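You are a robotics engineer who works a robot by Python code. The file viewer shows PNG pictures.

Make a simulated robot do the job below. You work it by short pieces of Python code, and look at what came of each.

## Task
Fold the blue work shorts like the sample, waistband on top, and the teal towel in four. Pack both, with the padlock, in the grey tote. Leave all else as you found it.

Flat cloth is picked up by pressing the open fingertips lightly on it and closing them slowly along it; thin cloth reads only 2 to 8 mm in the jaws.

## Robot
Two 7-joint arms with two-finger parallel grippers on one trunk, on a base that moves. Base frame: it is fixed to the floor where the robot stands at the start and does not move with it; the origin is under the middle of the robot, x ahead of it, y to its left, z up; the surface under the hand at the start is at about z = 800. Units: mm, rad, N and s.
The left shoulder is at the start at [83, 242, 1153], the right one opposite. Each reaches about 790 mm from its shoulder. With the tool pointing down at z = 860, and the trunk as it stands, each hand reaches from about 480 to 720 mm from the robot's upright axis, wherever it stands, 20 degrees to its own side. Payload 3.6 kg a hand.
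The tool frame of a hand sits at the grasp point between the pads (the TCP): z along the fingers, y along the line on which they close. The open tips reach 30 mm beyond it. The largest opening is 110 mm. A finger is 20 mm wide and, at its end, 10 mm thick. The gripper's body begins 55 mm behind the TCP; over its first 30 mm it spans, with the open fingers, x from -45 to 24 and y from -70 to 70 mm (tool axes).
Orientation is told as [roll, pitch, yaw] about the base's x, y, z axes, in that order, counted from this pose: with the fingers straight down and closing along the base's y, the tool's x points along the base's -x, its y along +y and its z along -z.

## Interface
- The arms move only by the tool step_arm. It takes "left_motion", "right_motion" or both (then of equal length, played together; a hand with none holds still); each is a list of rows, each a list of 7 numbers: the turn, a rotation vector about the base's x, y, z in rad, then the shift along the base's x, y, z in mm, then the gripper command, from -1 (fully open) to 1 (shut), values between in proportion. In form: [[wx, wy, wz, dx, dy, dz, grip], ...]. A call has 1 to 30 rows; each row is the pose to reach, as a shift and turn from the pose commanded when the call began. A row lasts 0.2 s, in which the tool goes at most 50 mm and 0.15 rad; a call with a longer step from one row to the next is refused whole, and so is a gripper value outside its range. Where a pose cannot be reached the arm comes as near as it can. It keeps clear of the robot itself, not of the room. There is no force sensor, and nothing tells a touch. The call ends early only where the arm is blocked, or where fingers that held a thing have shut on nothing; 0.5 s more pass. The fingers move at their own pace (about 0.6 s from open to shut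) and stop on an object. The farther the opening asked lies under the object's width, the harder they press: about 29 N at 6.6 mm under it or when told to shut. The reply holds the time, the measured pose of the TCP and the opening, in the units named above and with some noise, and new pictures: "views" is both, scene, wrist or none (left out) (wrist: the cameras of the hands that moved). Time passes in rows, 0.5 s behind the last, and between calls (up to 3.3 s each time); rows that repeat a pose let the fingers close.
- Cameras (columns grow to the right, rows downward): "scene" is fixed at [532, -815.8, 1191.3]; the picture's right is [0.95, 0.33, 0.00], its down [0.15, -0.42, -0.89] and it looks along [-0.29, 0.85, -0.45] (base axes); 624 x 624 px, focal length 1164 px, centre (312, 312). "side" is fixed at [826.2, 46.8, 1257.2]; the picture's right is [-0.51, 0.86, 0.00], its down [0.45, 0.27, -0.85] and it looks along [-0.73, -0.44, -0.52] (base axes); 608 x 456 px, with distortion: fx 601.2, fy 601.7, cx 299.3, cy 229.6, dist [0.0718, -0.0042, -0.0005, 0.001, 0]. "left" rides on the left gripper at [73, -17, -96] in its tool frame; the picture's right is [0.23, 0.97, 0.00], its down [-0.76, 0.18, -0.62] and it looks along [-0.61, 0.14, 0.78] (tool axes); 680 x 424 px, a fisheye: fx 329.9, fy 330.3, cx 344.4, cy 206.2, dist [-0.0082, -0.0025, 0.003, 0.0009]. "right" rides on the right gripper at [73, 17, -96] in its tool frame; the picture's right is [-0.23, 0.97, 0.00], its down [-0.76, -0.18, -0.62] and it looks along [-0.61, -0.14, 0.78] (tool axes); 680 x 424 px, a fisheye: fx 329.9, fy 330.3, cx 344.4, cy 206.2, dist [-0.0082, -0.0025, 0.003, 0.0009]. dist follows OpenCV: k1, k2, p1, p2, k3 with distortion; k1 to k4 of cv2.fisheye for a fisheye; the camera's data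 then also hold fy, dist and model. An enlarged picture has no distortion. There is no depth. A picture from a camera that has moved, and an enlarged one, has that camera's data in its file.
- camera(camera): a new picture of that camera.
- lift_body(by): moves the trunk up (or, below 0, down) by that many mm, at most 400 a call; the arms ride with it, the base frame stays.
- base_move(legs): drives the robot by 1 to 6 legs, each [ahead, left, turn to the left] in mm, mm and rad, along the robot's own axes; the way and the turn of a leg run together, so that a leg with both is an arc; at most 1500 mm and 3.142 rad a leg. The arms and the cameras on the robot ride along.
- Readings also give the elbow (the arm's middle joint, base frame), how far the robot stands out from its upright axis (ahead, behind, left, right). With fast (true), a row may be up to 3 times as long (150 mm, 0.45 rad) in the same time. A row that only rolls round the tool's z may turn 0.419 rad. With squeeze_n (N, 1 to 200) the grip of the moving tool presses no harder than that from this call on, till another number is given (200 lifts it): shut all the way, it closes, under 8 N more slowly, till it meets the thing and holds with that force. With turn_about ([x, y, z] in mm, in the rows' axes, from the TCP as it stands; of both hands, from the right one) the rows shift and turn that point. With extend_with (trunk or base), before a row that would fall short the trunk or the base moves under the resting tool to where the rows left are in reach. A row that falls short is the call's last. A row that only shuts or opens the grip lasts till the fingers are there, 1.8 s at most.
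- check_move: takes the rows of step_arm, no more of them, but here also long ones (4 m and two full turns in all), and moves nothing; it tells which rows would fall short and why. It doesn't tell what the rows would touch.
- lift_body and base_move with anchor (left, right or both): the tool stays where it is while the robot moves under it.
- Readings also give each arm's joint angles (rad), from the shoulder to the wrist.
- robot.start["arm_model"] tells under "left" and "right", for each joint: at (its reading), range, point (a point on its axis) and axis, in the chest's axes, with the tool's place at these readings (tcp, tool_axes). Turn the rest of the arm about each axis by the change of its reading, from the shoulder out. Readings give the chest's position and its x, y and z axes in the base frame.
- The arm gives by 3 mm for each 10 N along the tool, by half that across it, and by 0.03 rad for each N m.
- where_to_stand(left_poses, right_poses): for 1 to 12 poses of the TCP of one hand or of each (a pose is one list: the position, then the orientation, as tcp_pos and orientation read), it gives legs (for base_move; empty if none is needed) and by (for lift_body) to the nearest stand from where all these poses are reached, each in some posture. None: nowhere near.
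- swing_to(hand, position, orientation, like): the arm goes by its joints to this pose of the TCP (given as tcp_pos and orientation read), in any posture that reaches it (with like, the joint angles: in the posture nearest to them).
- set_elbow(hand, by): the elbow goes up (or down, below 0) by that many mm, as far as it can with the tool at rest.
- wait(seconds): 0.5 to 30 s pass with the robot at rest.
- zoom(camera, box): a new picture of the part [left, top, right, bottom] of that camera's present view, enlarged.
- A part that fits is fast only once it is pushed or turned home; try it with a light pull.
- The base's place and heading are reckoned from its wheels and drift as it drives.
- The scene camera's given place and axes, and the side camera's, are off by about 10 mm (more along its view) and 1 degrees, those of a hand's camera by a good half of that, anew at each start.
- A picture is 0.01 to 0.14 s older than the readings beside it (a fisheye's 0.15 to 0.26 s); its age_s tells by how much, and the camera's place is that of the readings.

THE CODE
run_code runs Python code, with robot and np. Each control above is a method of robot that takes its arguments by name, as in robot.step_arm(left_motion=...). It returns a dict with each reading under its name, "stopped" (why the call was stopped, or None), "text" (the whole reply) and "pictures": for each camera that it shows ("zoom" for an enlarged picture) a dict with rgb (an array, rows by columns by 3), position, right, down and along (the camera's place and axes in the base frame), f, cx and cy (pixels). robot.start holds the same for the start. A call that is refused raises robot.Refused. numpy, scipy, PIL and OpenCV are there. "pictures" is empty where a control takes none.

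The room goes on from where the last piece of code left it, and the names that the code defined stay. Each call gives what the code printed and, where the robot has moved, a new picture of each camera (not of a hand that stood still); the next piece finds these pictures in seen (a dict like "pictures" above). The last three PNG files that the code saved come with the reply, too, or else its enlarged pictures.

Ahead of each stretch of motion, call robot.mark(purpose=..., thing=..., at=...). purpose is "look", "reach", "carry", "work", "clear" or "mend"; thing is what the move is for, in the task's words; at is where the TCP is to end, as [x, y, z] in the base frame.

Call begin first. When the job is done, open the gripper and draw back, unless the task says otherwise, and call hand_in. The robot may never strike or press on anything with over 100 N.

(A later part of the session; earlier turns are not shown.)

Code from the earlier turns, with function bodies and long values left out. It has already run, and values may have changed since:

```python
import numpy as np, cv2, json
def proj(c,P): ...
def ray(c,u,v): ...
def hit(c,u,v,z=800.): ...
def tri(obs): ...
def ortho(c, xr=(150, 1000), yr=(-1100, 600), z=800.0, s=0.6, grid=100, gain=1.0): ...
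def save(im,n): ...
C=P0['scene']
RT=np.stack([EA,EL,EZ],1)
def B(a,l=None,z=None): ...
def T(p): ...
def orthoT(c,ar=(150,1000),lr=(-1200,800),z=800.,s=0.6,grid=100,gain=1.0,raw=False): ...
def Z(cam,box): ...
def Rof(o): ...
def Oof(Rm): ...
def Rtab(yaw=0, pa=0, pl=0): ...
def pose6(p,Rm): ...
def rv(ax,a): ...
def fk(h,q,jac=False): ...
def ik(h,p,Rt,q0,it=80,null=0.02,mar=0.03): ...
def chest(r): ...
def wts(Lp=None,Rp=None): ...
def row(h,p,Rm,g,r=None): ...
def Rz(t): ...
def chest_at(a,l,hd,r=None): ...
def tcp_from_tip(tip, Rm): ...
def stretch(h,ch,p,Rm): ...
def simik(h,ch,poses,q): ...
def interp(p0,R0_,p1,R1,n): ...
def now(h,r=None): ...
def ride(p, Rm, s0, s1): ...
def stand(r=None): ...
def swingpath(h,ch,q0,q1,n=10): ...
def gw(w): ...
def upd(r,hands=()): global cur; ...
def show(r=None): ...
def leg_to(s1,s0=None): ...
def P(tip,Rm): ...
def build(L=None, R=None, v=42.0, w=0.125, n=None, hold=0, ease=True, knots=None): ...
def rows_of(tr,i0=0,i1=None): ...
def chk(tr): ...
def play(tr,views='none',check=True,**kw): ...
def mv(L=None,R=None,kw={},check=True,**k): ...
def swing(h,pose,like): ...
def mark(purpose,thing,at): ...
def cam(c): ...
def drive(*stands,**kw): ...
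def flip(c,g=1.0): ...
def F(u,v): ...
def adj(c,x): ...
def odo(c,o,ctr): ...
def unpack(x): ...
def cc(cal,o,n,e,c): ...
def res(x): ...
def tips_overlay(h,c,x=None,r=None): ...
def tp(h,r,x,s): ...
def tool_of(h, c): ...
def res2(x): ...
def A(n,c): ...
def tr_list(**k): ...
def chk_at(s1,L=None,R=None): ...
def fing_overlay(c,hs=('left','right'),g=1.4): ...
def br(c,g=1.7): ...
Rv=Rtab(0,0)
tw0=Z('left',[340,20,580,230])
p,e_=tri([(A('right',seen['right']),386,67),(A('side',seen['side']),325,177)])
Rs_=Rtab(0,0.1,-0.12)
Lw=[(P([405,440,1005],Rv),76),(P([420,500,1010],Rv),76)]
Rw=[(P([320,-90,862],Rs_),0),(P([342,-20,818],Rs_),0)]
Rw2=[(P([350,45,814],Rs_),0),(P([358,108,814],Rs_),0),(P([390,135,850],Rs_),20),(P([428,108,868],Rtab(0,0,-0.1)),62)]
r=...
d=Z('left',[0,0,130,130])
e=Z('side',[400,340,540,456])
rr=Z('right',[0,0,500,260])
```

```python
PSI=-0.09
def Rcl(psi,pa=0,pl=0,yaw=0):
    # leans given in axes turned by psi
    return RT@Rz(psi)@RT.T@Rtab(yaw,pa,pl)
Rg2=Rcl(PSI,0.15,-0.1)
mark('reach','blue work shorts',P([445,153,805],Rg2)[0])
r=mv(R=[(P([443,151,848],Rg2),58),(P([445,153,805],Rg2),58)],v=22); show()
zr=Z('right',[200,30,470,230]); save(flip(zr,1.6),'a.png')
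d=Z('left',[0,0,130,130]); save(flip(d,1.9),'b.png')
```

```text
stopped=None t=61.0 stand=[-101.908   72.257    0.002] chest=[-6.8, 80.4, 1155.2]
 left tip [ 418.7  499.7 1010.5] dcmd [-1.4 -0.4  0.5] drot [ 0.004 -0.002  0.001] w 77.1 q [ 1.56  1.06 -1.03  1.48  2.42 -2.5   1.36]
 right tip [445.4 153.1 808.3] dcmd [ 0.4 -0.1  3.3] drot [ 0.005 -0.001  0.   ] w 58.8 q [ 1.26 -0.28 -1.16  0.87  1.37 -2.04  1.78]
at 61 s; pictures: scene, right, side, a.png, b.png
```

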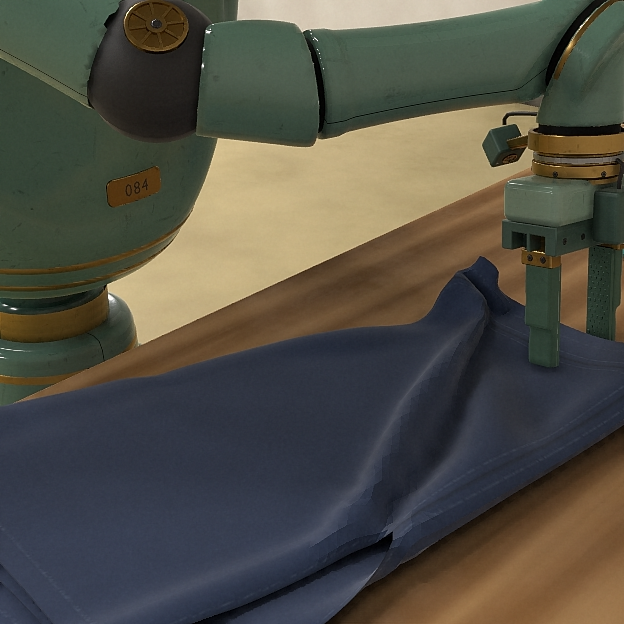

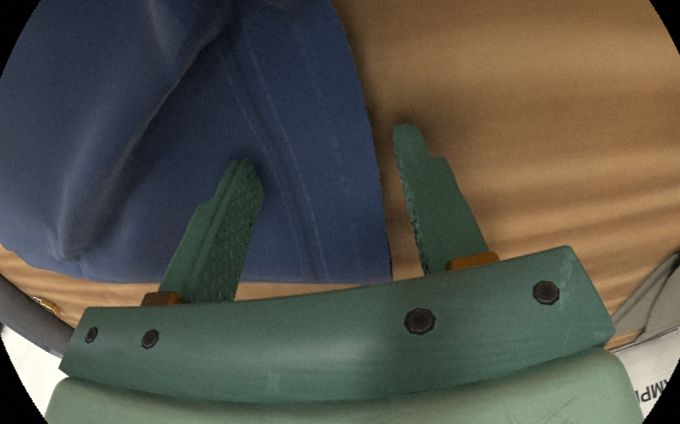

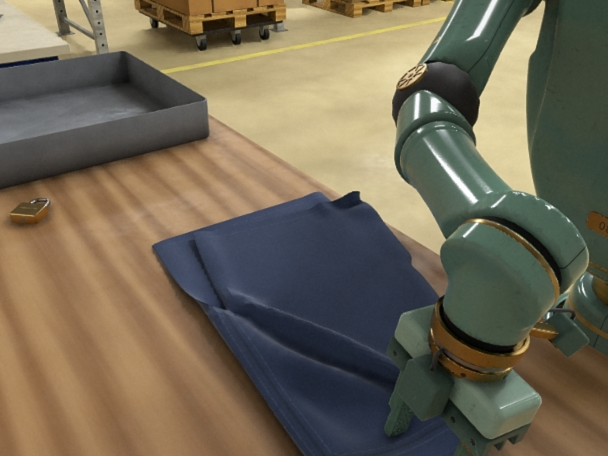

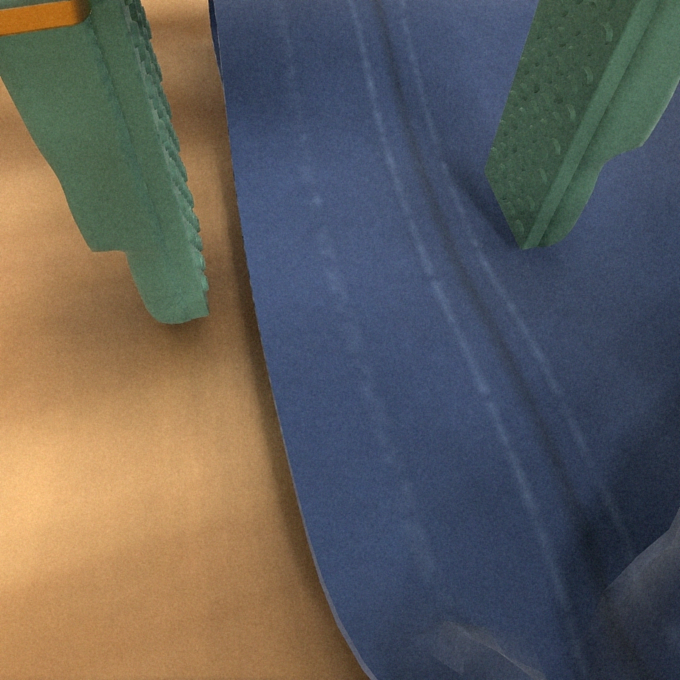

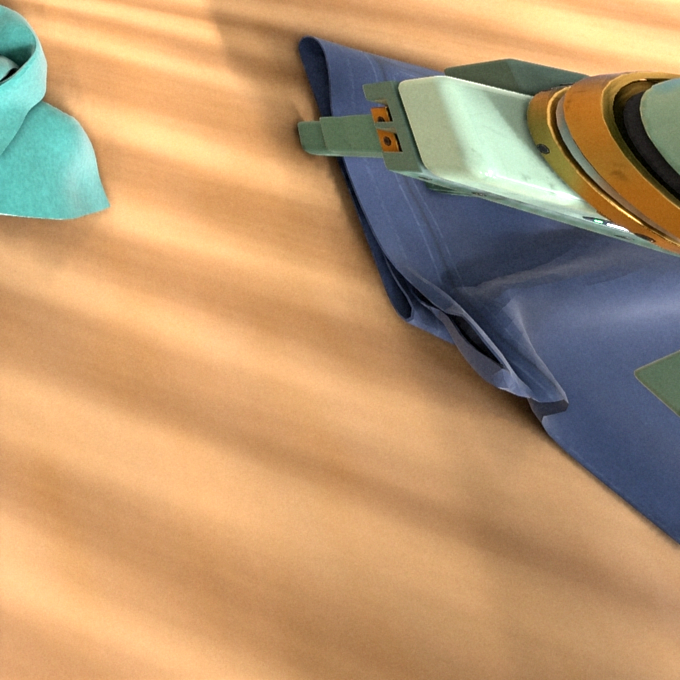

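```python
def sweep_close(I,dirv,zin,zout,w0,ws,mkR,wmin,cap=0.33):
    # I: (a,l) of the inner pad's tip; dirv: unit table vector toward the outer finger; mkR(phi): orientation with the outer finger lower by phi
    out=[]
    for w in ws:
        we=max(w,wmin); phi=min(np.arcsin(min((zin-zout)/(we+5),1)),cap)
        c=np.array(I)+np.array(dirv)*we/2*np.cos(phi)
        z=zout+(we/2+5)*np.sin(phi)
        out.append((P([c[0],c[1],z],mkR(phi)),w))
    return out
dv=np.array([-np.sin(PSI),np.cos(PSI)])
I=np.array([445,153])-dv*29
tr=tr_list(right=sweep_close(I,dv,808.5,800.5,58,[52,45,38,31,24,17,8,0,0],lambda f:Rcl(PSI,0.15,-f),13))
r=play(tr); show()
zr=Z('right',[200,30,470,230]); save(flip(zr,1.6),'a.png')
d=Z('left',[0,0,130,130]); save(flip(d,1.9),'b.png')
```

```text
stopped=None t=67.6 stand=[-101.908   72.257    0.002] chest=[-6.3, 81.1, 1155.4]
 left tip [ 419.4  500.7 1009.7] dcmd [-0.6  0.7 -0.3] drot [0.002 0.    0.001] w 77.1 q [ 1.56  1.05 -1.03  1.48  2.42 -2.5   1.36]
 right tip [442.7 133.7 807.6] dcmd [-0.4  3.4  3.4] drot [ 0.002 -0.003  0.002] w 8.1 q [ 1.41 -0.4  -1.48  0.6   1.61 -2.05  1.8 ]
at 68 s; pictures: scene, right, side, a.png, b.png
```

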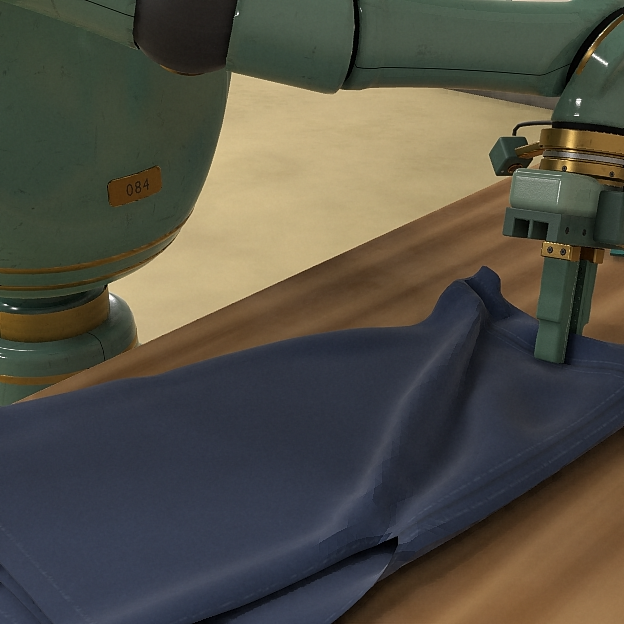

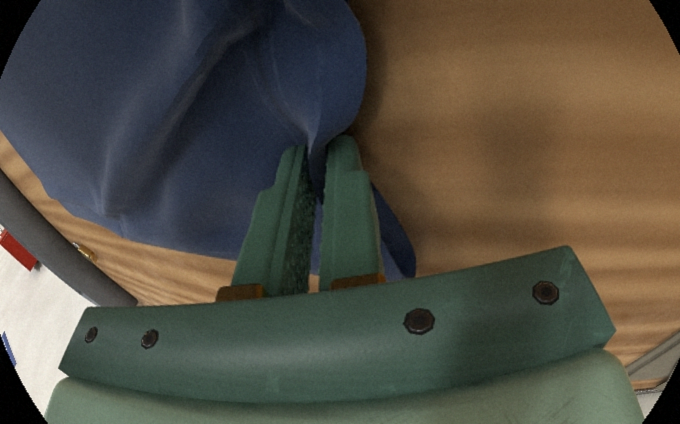

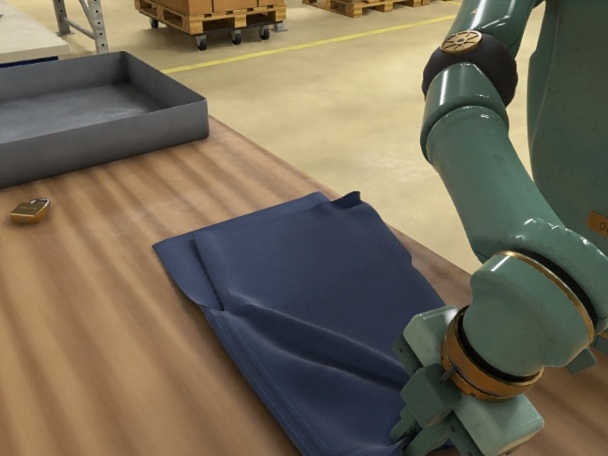

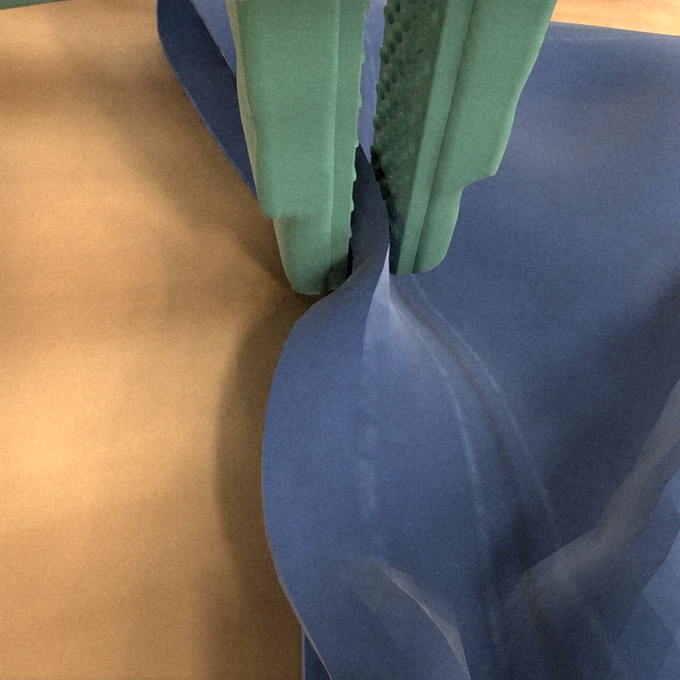

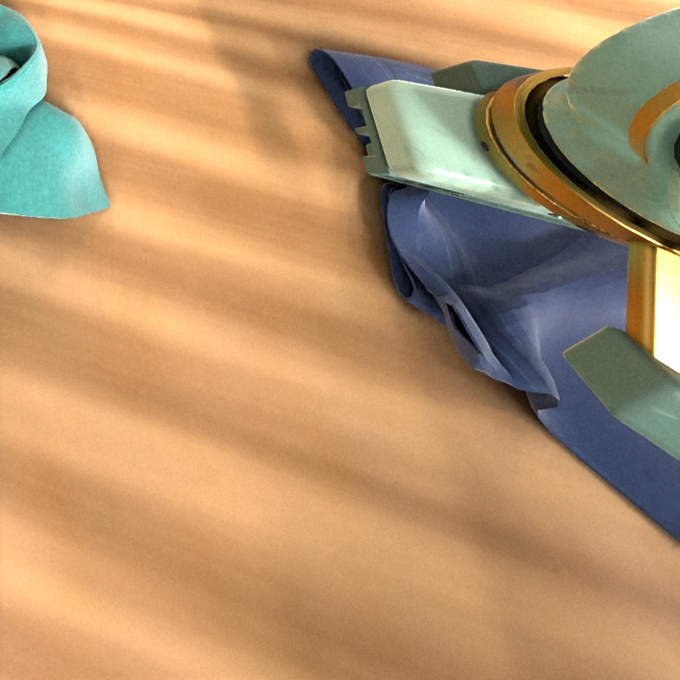

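```python
O2=np.array([443,131.])
def W2(s,h,pl,pa=0.15,w=0): 
    c=O2+dv*s; return (P([c[0],c[1],802+h],Rcl(PSI,pa,pl)),w)
mark('work','blue work shorts',W2(-428,32,0.85)[0][0])
r=mv(R=[W2(-22,52,-0.3),W2(-85,122,-0.2)],v=25); show()
d=Z('left',[0,0,130,130]); save(flip(d,1.9),'b.png')
```

```text
stopped=None t=69.6 stand=[-101.908   72.257    0.002] chest=[-5.5, 80.5, 1155.3]
 left tip [ 419.8  500.2 1009.8] dcmd [-0.2  0.2 -0.2] drot [0.002 0.    0.001] w 77.1 q [ 1.56  1.05 -1.03  1.48  2.42 -2.5   1.36]
 right tip [434.8  47.  923.7] dcmd [-0.6  0.8 -0.4] drot [-0.006 -0.001 -0.   ] w 4.2 q [ 1.59  0.1  -1.4   1.39  2.07 -2.37  2.2 ]
at 70 s; pictures: scene, right, side, b.png
```

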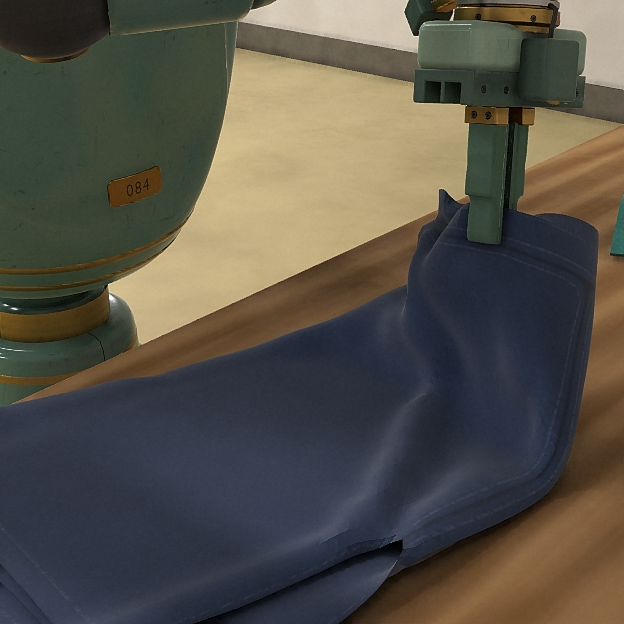

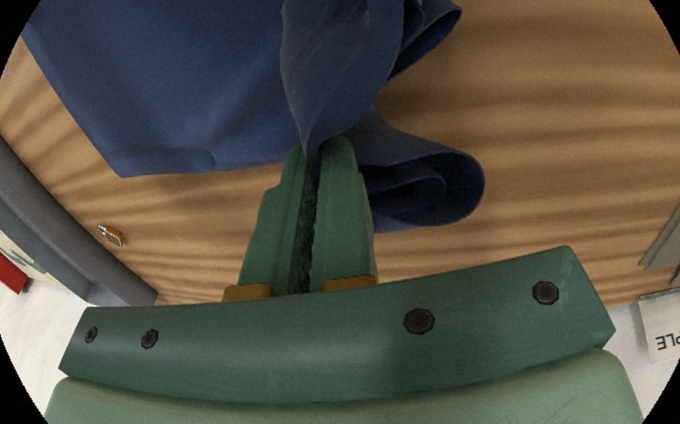

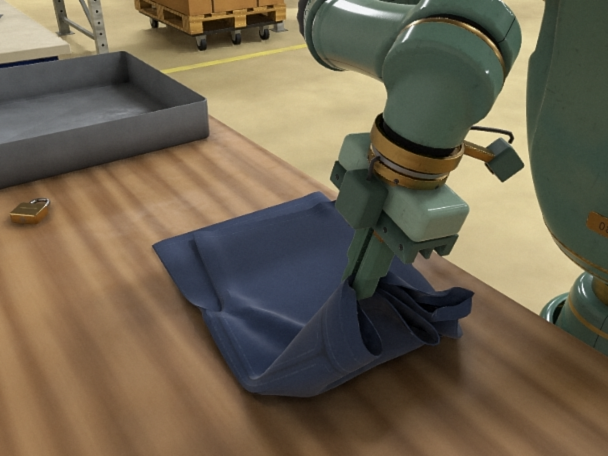

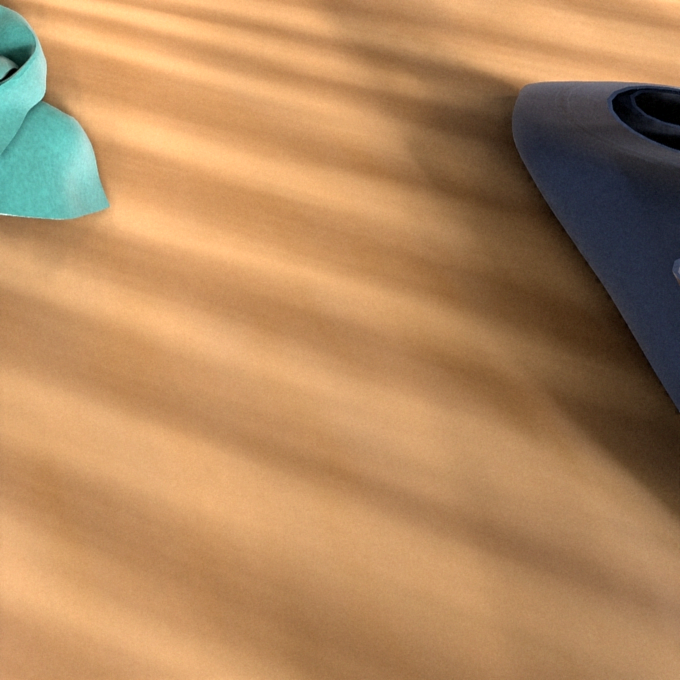

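```python
a=Z('side',[290,230,490,420]); save(br(a,2.2),'a.png')
zr=Z('right',[240,0,520,250]); save(flip(zr,2),'b.png')
d=Z('left',[0,0,300,260]); save(flip(d,1.9),'c.png')
```

```text
at 70 s; pictures: a.png, b.png, c.png
```

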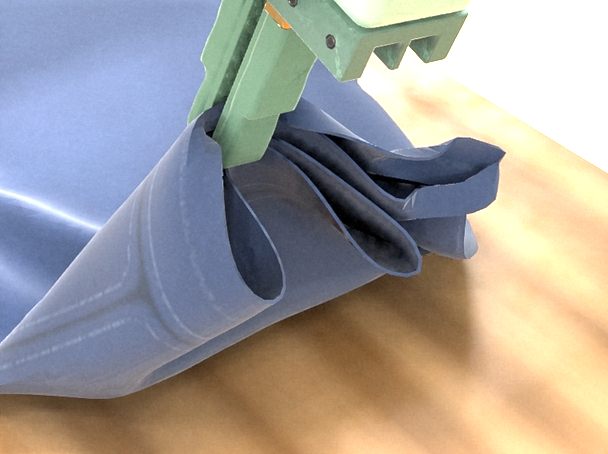

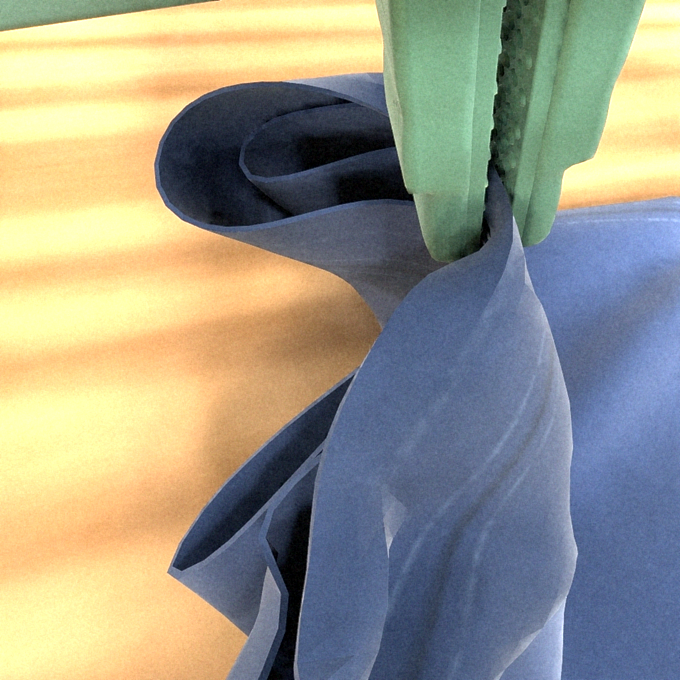

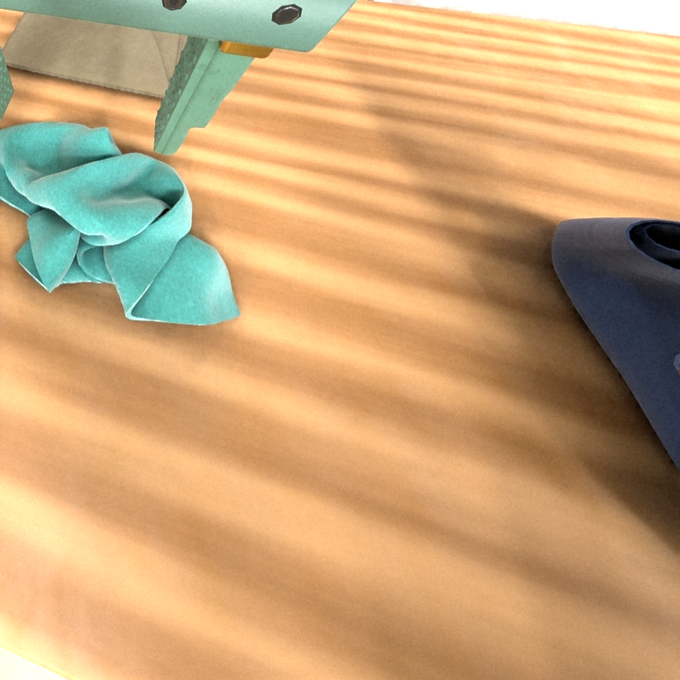

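```python
r=mv(R=[W2(-160,172,0.05),W2(-235,188,0.3),W2(-320,132,0.55),W2(-392,66,0.78),W2(-424,38,0.85)],v=30); show()
save(orthoT(A('side',seen['side']),ar=(150,650),lr=(-450,250),z=815,s=1.5,gain=1.7,grid=50),'a.png')
```

```text
stopped=None t=73.6 stand=[-101.908   72.257    0.002] chest=[-5.4, 80.3, 1155.0]
 left tip [ 419.9  500.1 1009.8] dcmd [-0.1 -0.  -0.2] drot [0.002 0.    0.001] w 77.1 q [ 1.56  1.06 -1.03  1.48  2.42 -2.5   1.36]
 right tip [ 405.2 -290.5  838.8] dcmd [ 0.3  1.  -1. ] drot [-0.007  0.003 -0.002] w 4.2 q [ 0.52  0.93 -0.2   1.38  2.31 -1.74  0.56]
at 74 s; pictures: scene, right, side, a.png
```

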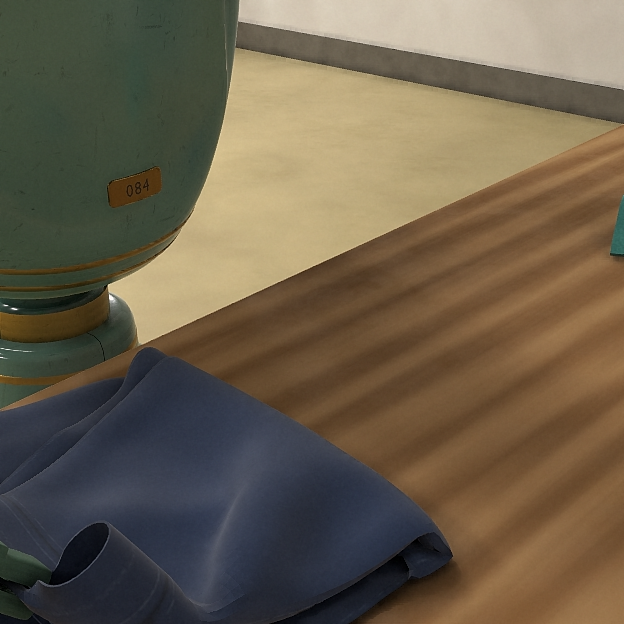

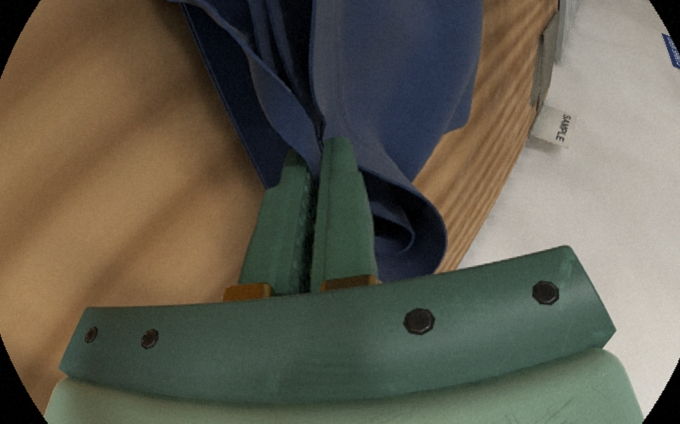

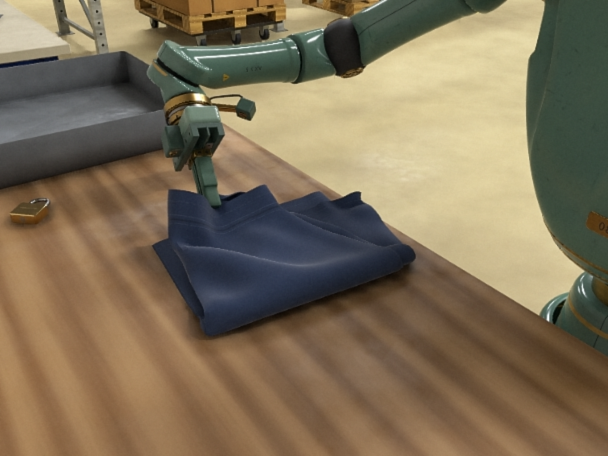

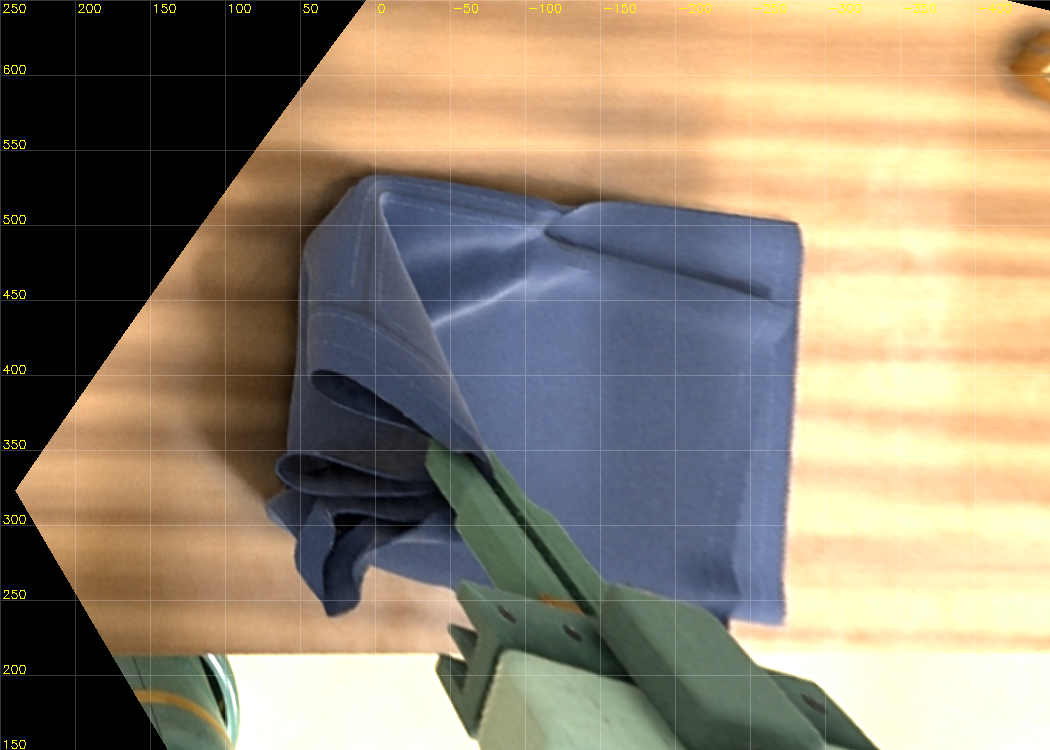

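```python
a=Z('side',[130,150,430,360]); save(br(a,2),'b.png')
save(orthoT(A('side',a),ar=(150,650),lr=(-450,50),z=815,s=2,gain=1.8,grid=50),'a.png')
zr=Z('right',[150,0,500,300]); save(flip(zr,2),'c.png')
```

```text
at 74 s; pictures: b.png, a.png, c.png
```

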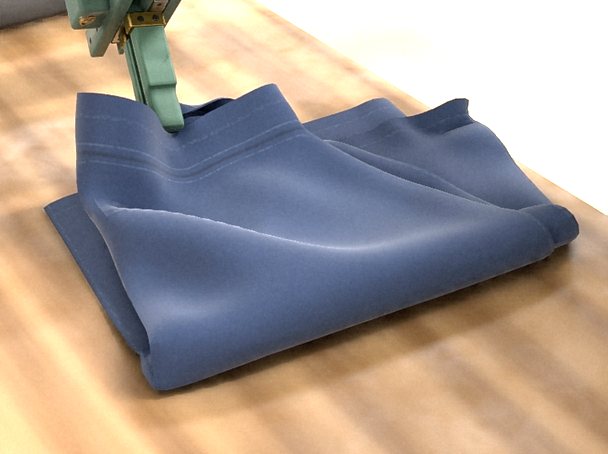

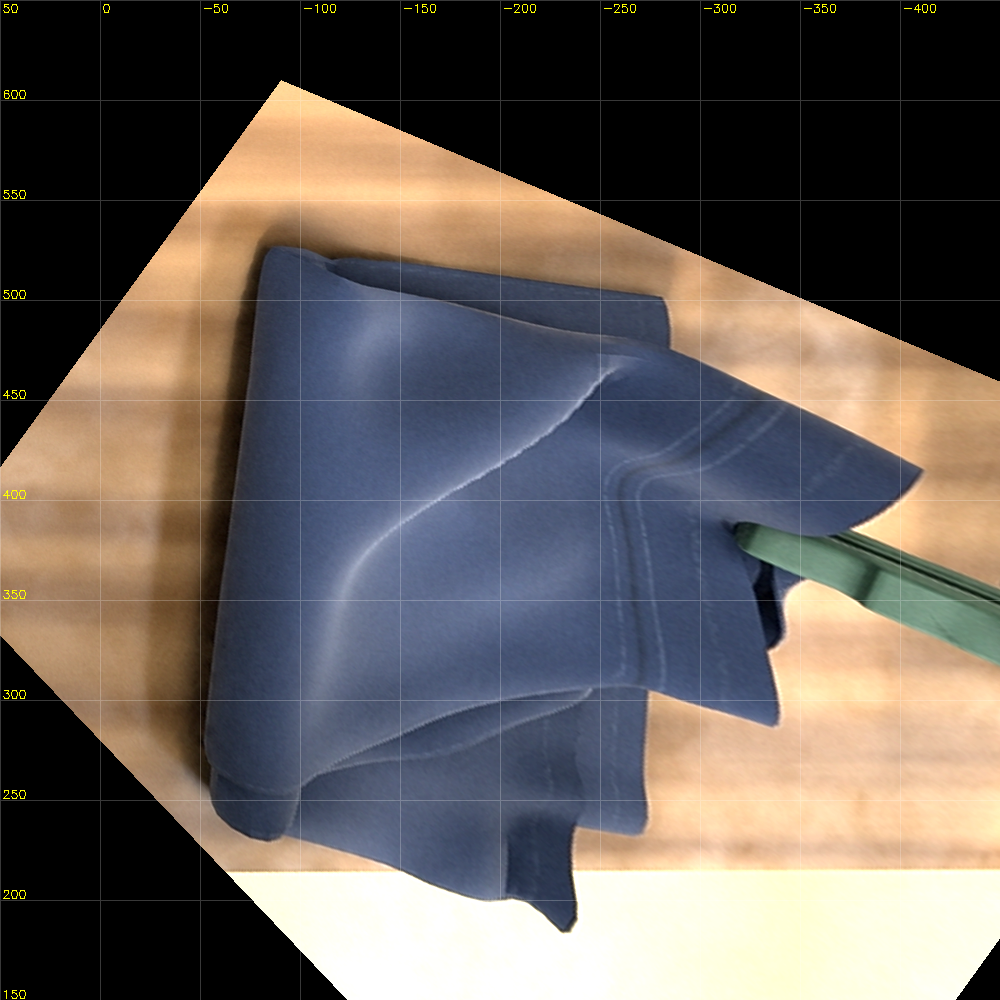

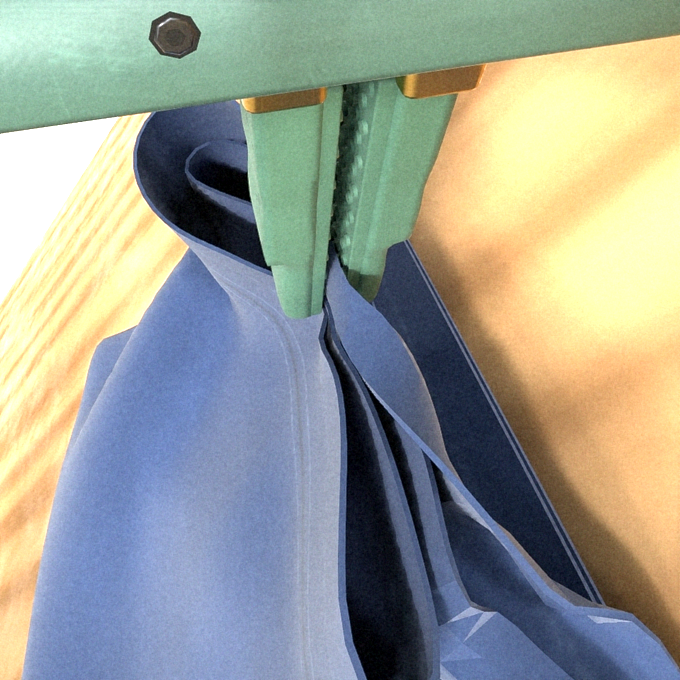

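```python
Re=Rcl(PSI,0.15,0.92)
r=mv(R=[(P([409,-318,836],Rcl(PSI,0.15,0.9)),0),(P([412,-340,826],Re),0)],v=14); show()
a=Z('side',[130,150,430,360]); save(br(a,2),'a.png')
if r and not r['stopped']:
    mark('clear','blue work shorts',P([412,-400,890],Re)[0])
    r=mv(R=[(P([412,-341,828],Re),22),(P([410,-366,840],Re),26),(P([408,-392,872],Rcl(PSI,0.15,0.75)),30),(P([405,-400,915],Rcl(PSI,0.1,0.45)),40)],knots=[2,2,2,2.5],n=10); show()
    a=Z('side',[130,150,430,360]); save(br(a,2),'b.png')
    save(orthoT(A('side',a),ar=(150,650),lr=(-450,50),z=815,s=2,gain=1.8,grid=50),'c.png')
```

```text
stopped=None t=75.2 stand=[-101.908   72.257    0.002] chest=[-5.5, 80.3, 1155.0]
 left tip [ 419.9  500.1 1009.8] dcmd [-0.1 -0.  -0.2] drot [0.002 0.    0.001] w 77.1 q [ 1.56  1.06 -1.03  1.48  2.42 -2.5   1.36]
 right tip [ 412.  -339.6  825.2] dcmd [ 0.   0.5 -0.7] drot [-0.006 -0.001 -0.001] w 4.2 q [ 0.64  0.9  -0.22  1.05  2.44 -1.91  0.41]
stopped=None t=78.0 stand=[-101.908   72.257    0.002] chest=[-5.5, 80.2, 1155.0]
 left tip [ 419.9  500.  1009.8] dcmd [-0.1 -0.1 -0.2] drot [0.002 0.    0.001] w 77.1 q [ 1.56  1.05 -1.03  1.48  2.42 -2.5   1.36]
 right tip [ 405.  -400.7  914.3] dcmd [ 0.  -0.6 -0.7] drot [-0.002  0.001 -0.001] w 41.1 q [ 0.86  1.14 -0.4   1.32  2.29 -2.05  0.79]
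at 78 s; pictures: scene, right, side, a.png, b.png, c.png
```

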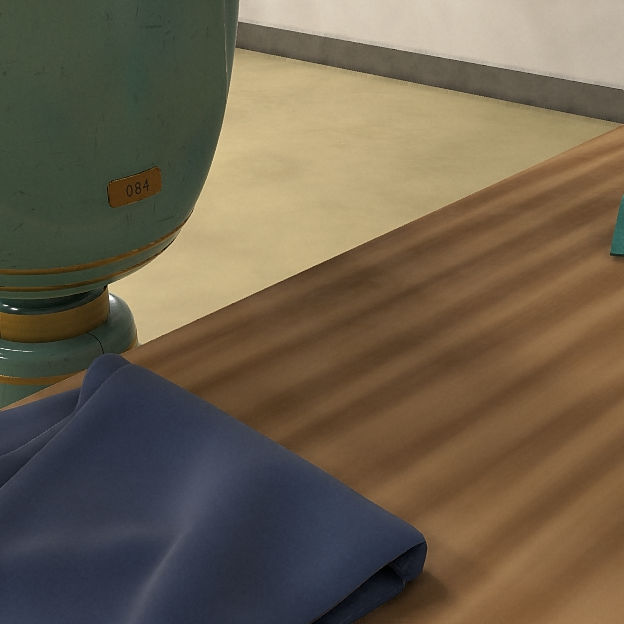

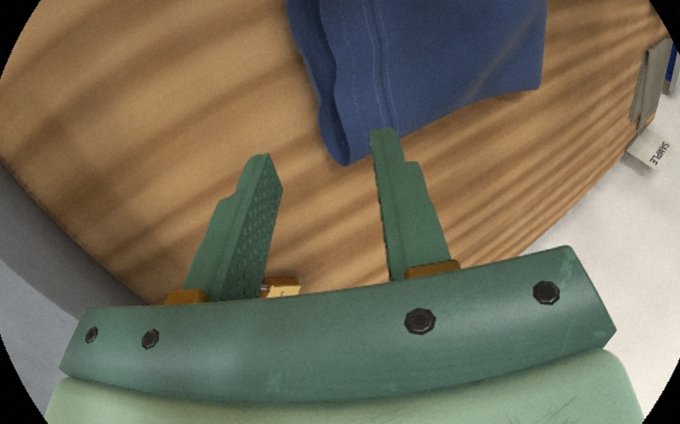

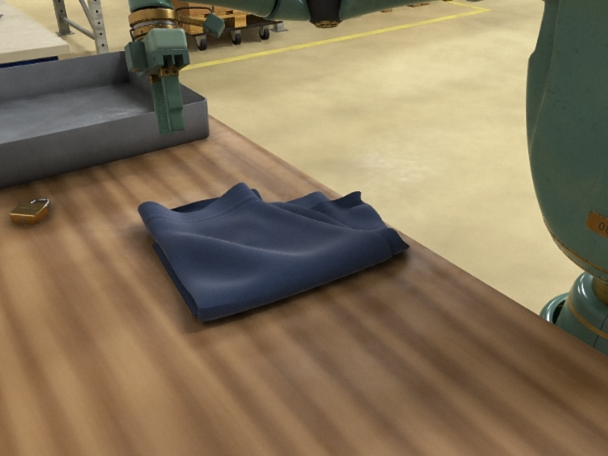

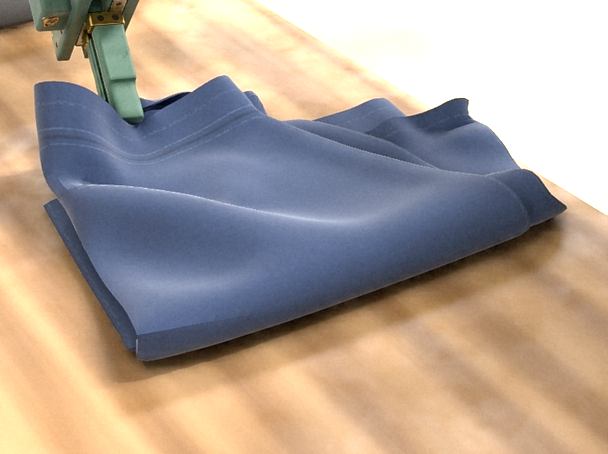

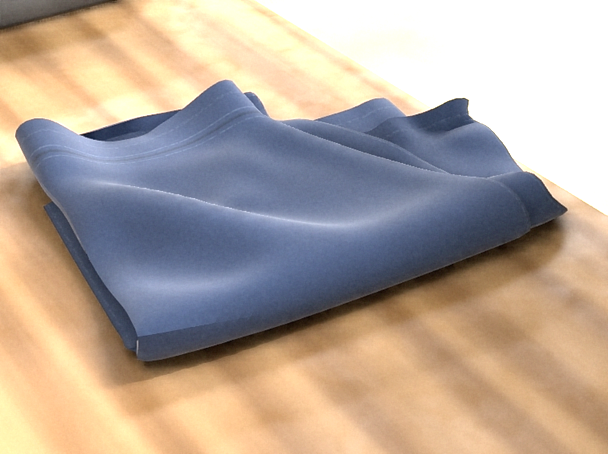

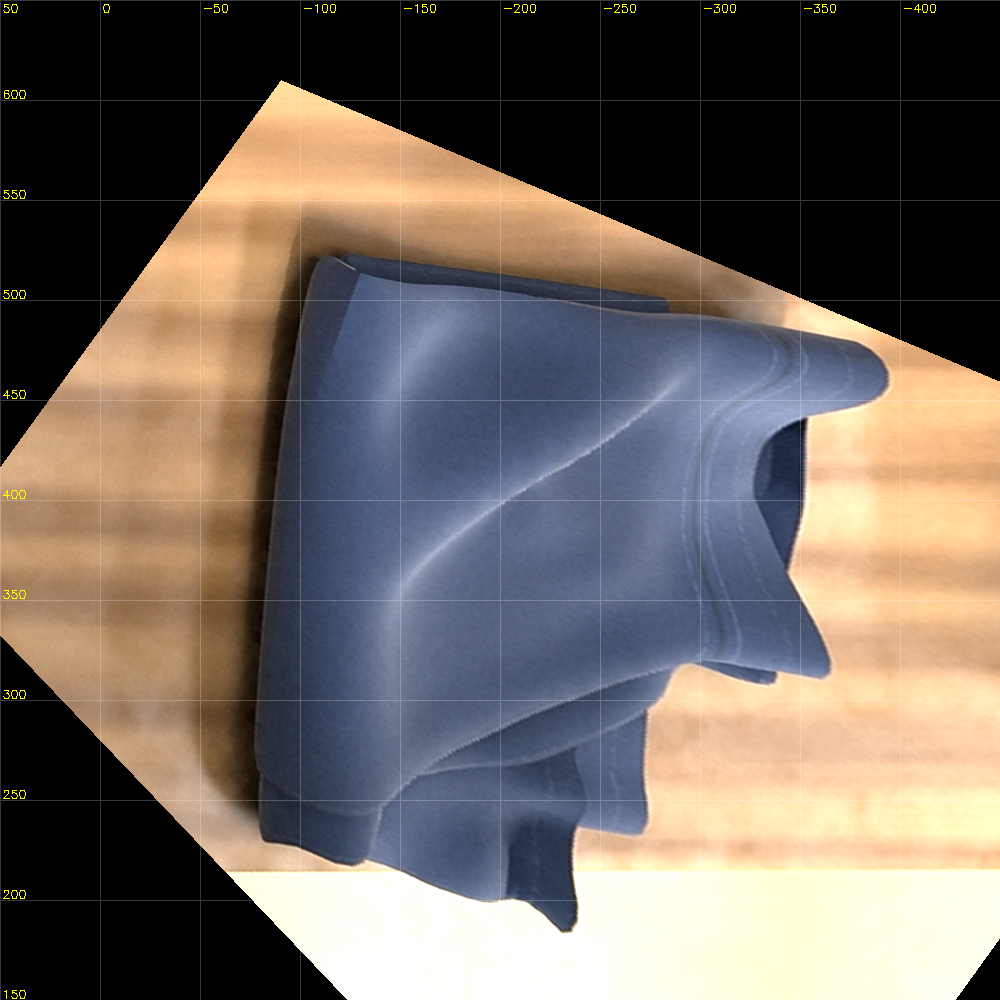

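```python
zr=Z('right',[260,0,560,190]); save(flip(zr,1.8),'a.png')
zr2=Z('right',[280,0,420,170]); save(flip(zr2,1.8),'b.png')
c=Z('scene',[0,330,460,624]); save(br(c,2.1),'c.png')
```

```text
at 78 s; pictures: a.png, b.png, c.png
```

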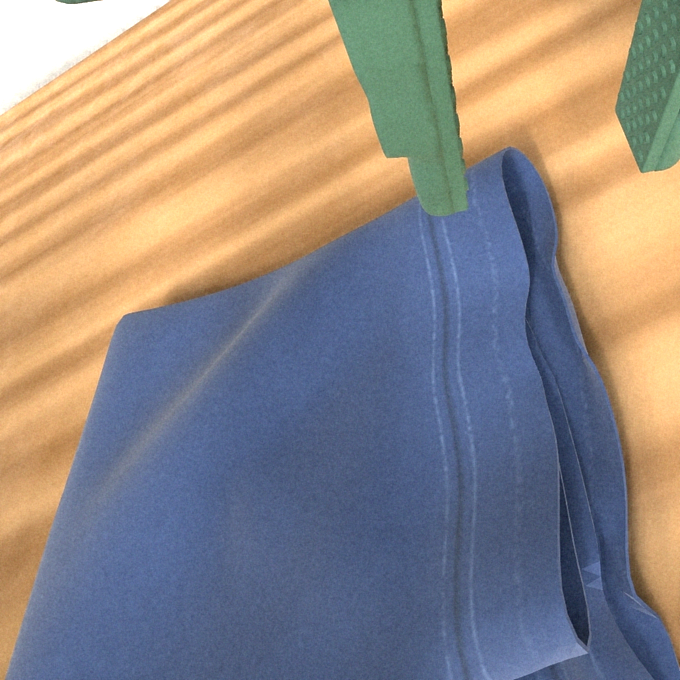

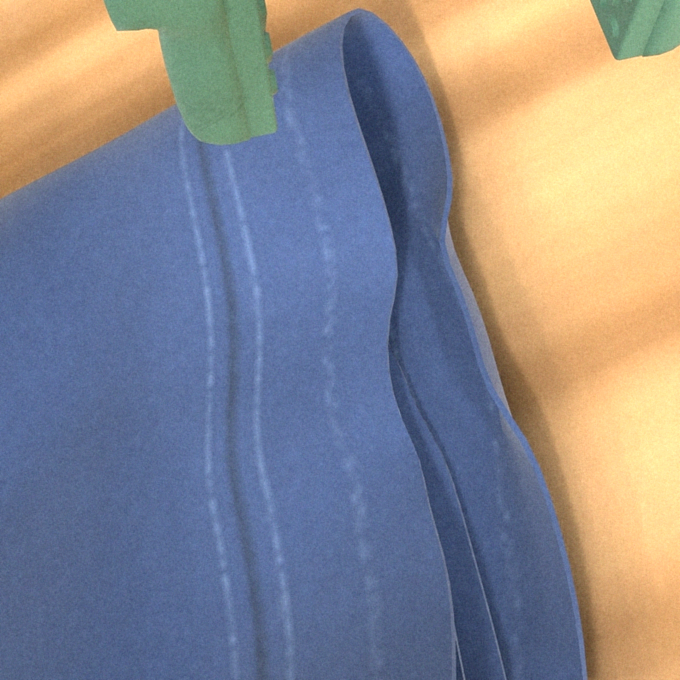

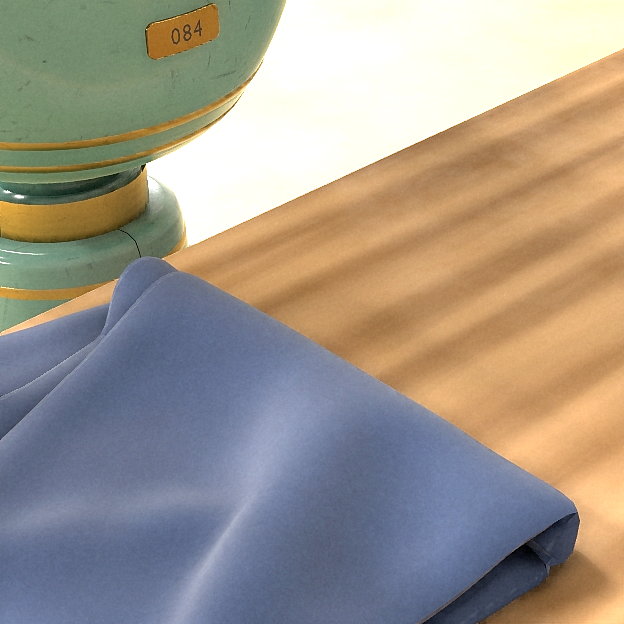

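```python
tw1=Z('left',[190,0,480,170]); save(flip(tw1,1.3),'a.png')
tw2=Z('left',[240,0,420,90]); save(flip(tw2,1.3),'b.png')
sm=Z('left',[190,150,470,300]); 
save(orthoT([A('left',cam('left')),A('left',sm),A('left',tw1)],ar=(180,950),lr=(200,800),z=800,s=1.3,gain=1.2,grid=50),'c.png')
```

```text
at 78 s; pictures: a.png, b.png, c.png
```

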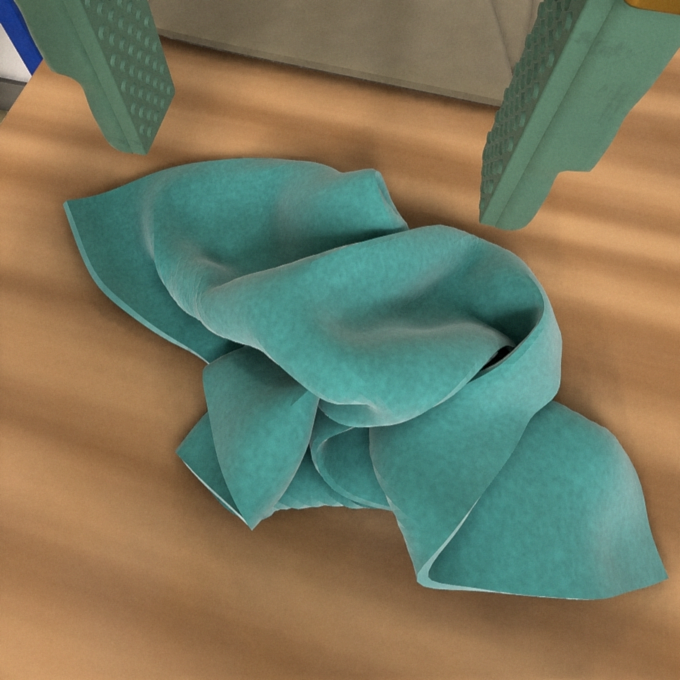

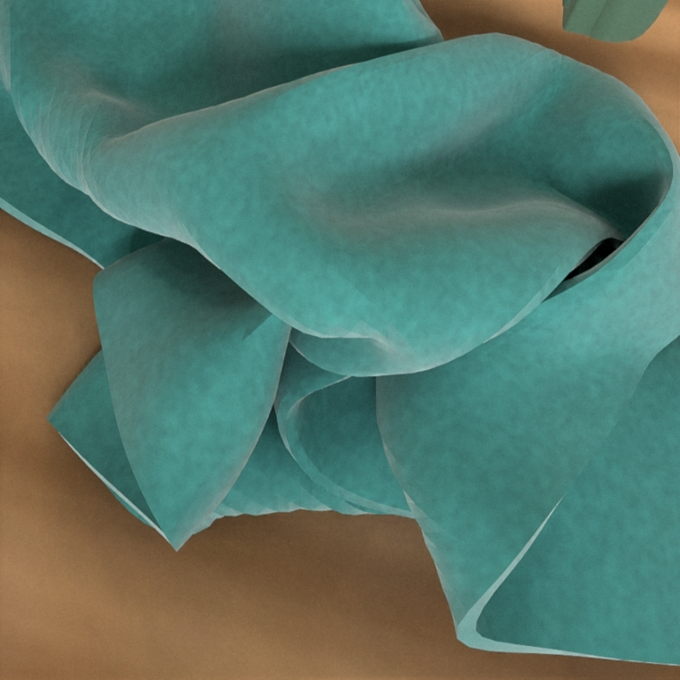

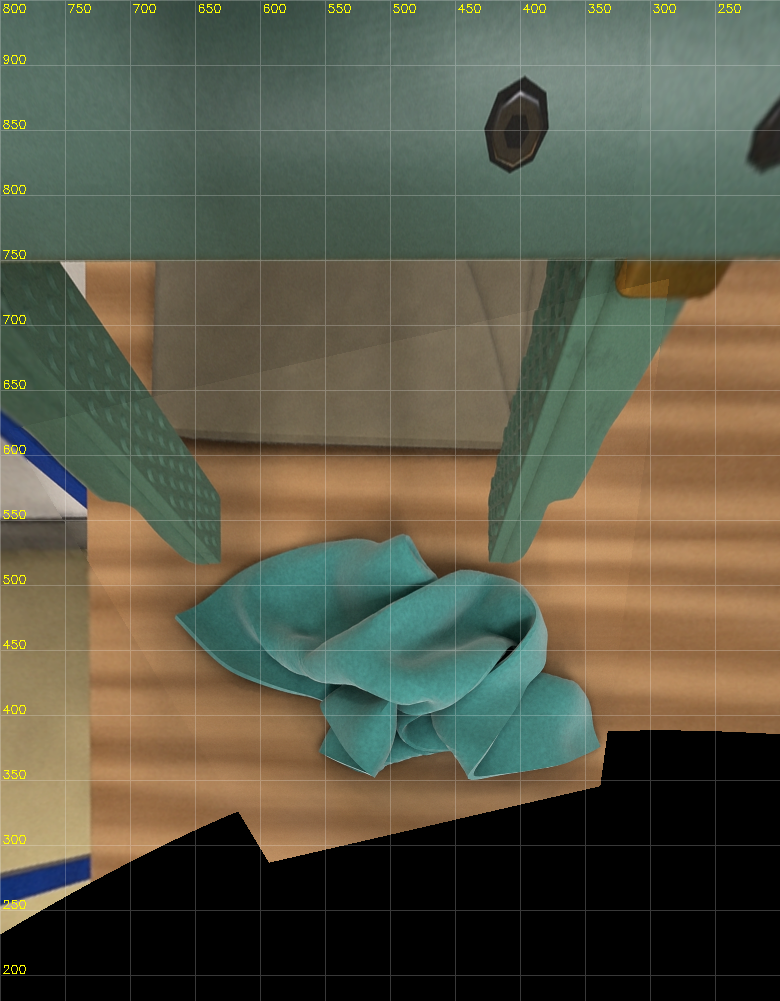

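```python
t0=A('left',tw0); t1=A('left',tw1)
for nm,p0_,p1_ in (('C1',(652,441),(668,577)),('C2',(170,131),(65,203)),('U',(371,412),(420,582)),('lobe',(350,293),(370,425)),('e2 bend',(640,335),(615,437))):
    p,e=tri([(t0,*F(*p0_)),(t1,*F(*p1_))]); print(nm,T(p).round(1),np.round(e,1))
print('C1 scene',T(tri([(t1,*F(668,577)),(A('scene',C),612,254)])[0]))
c=Z('scene',[560,170,624,290]); save(br(c,1.5),'a.png')
k=Z('left',[400,50,480,150]); save(flip(k,1.3),'b.png')
k2=Z('left',[190,0,280,70]); save(flip(k2,1.3),'c.png')
```

```text
C1 [375.5 337.1 796.2] [1.1 1.1]
C2 [470.4 658.  812.2] [0.4 0.4]
U [350.  445.  845.1] [0.8 0.8]
lobe [390.7 471.6 858. ] [2.4 2.4]
e2 bend [422.7 354.7 795.1] [2.2 2.2]
C1 scene [374.549 335.135 795.067]
at 78 s; pictures: a.png, b.png, c.png
```

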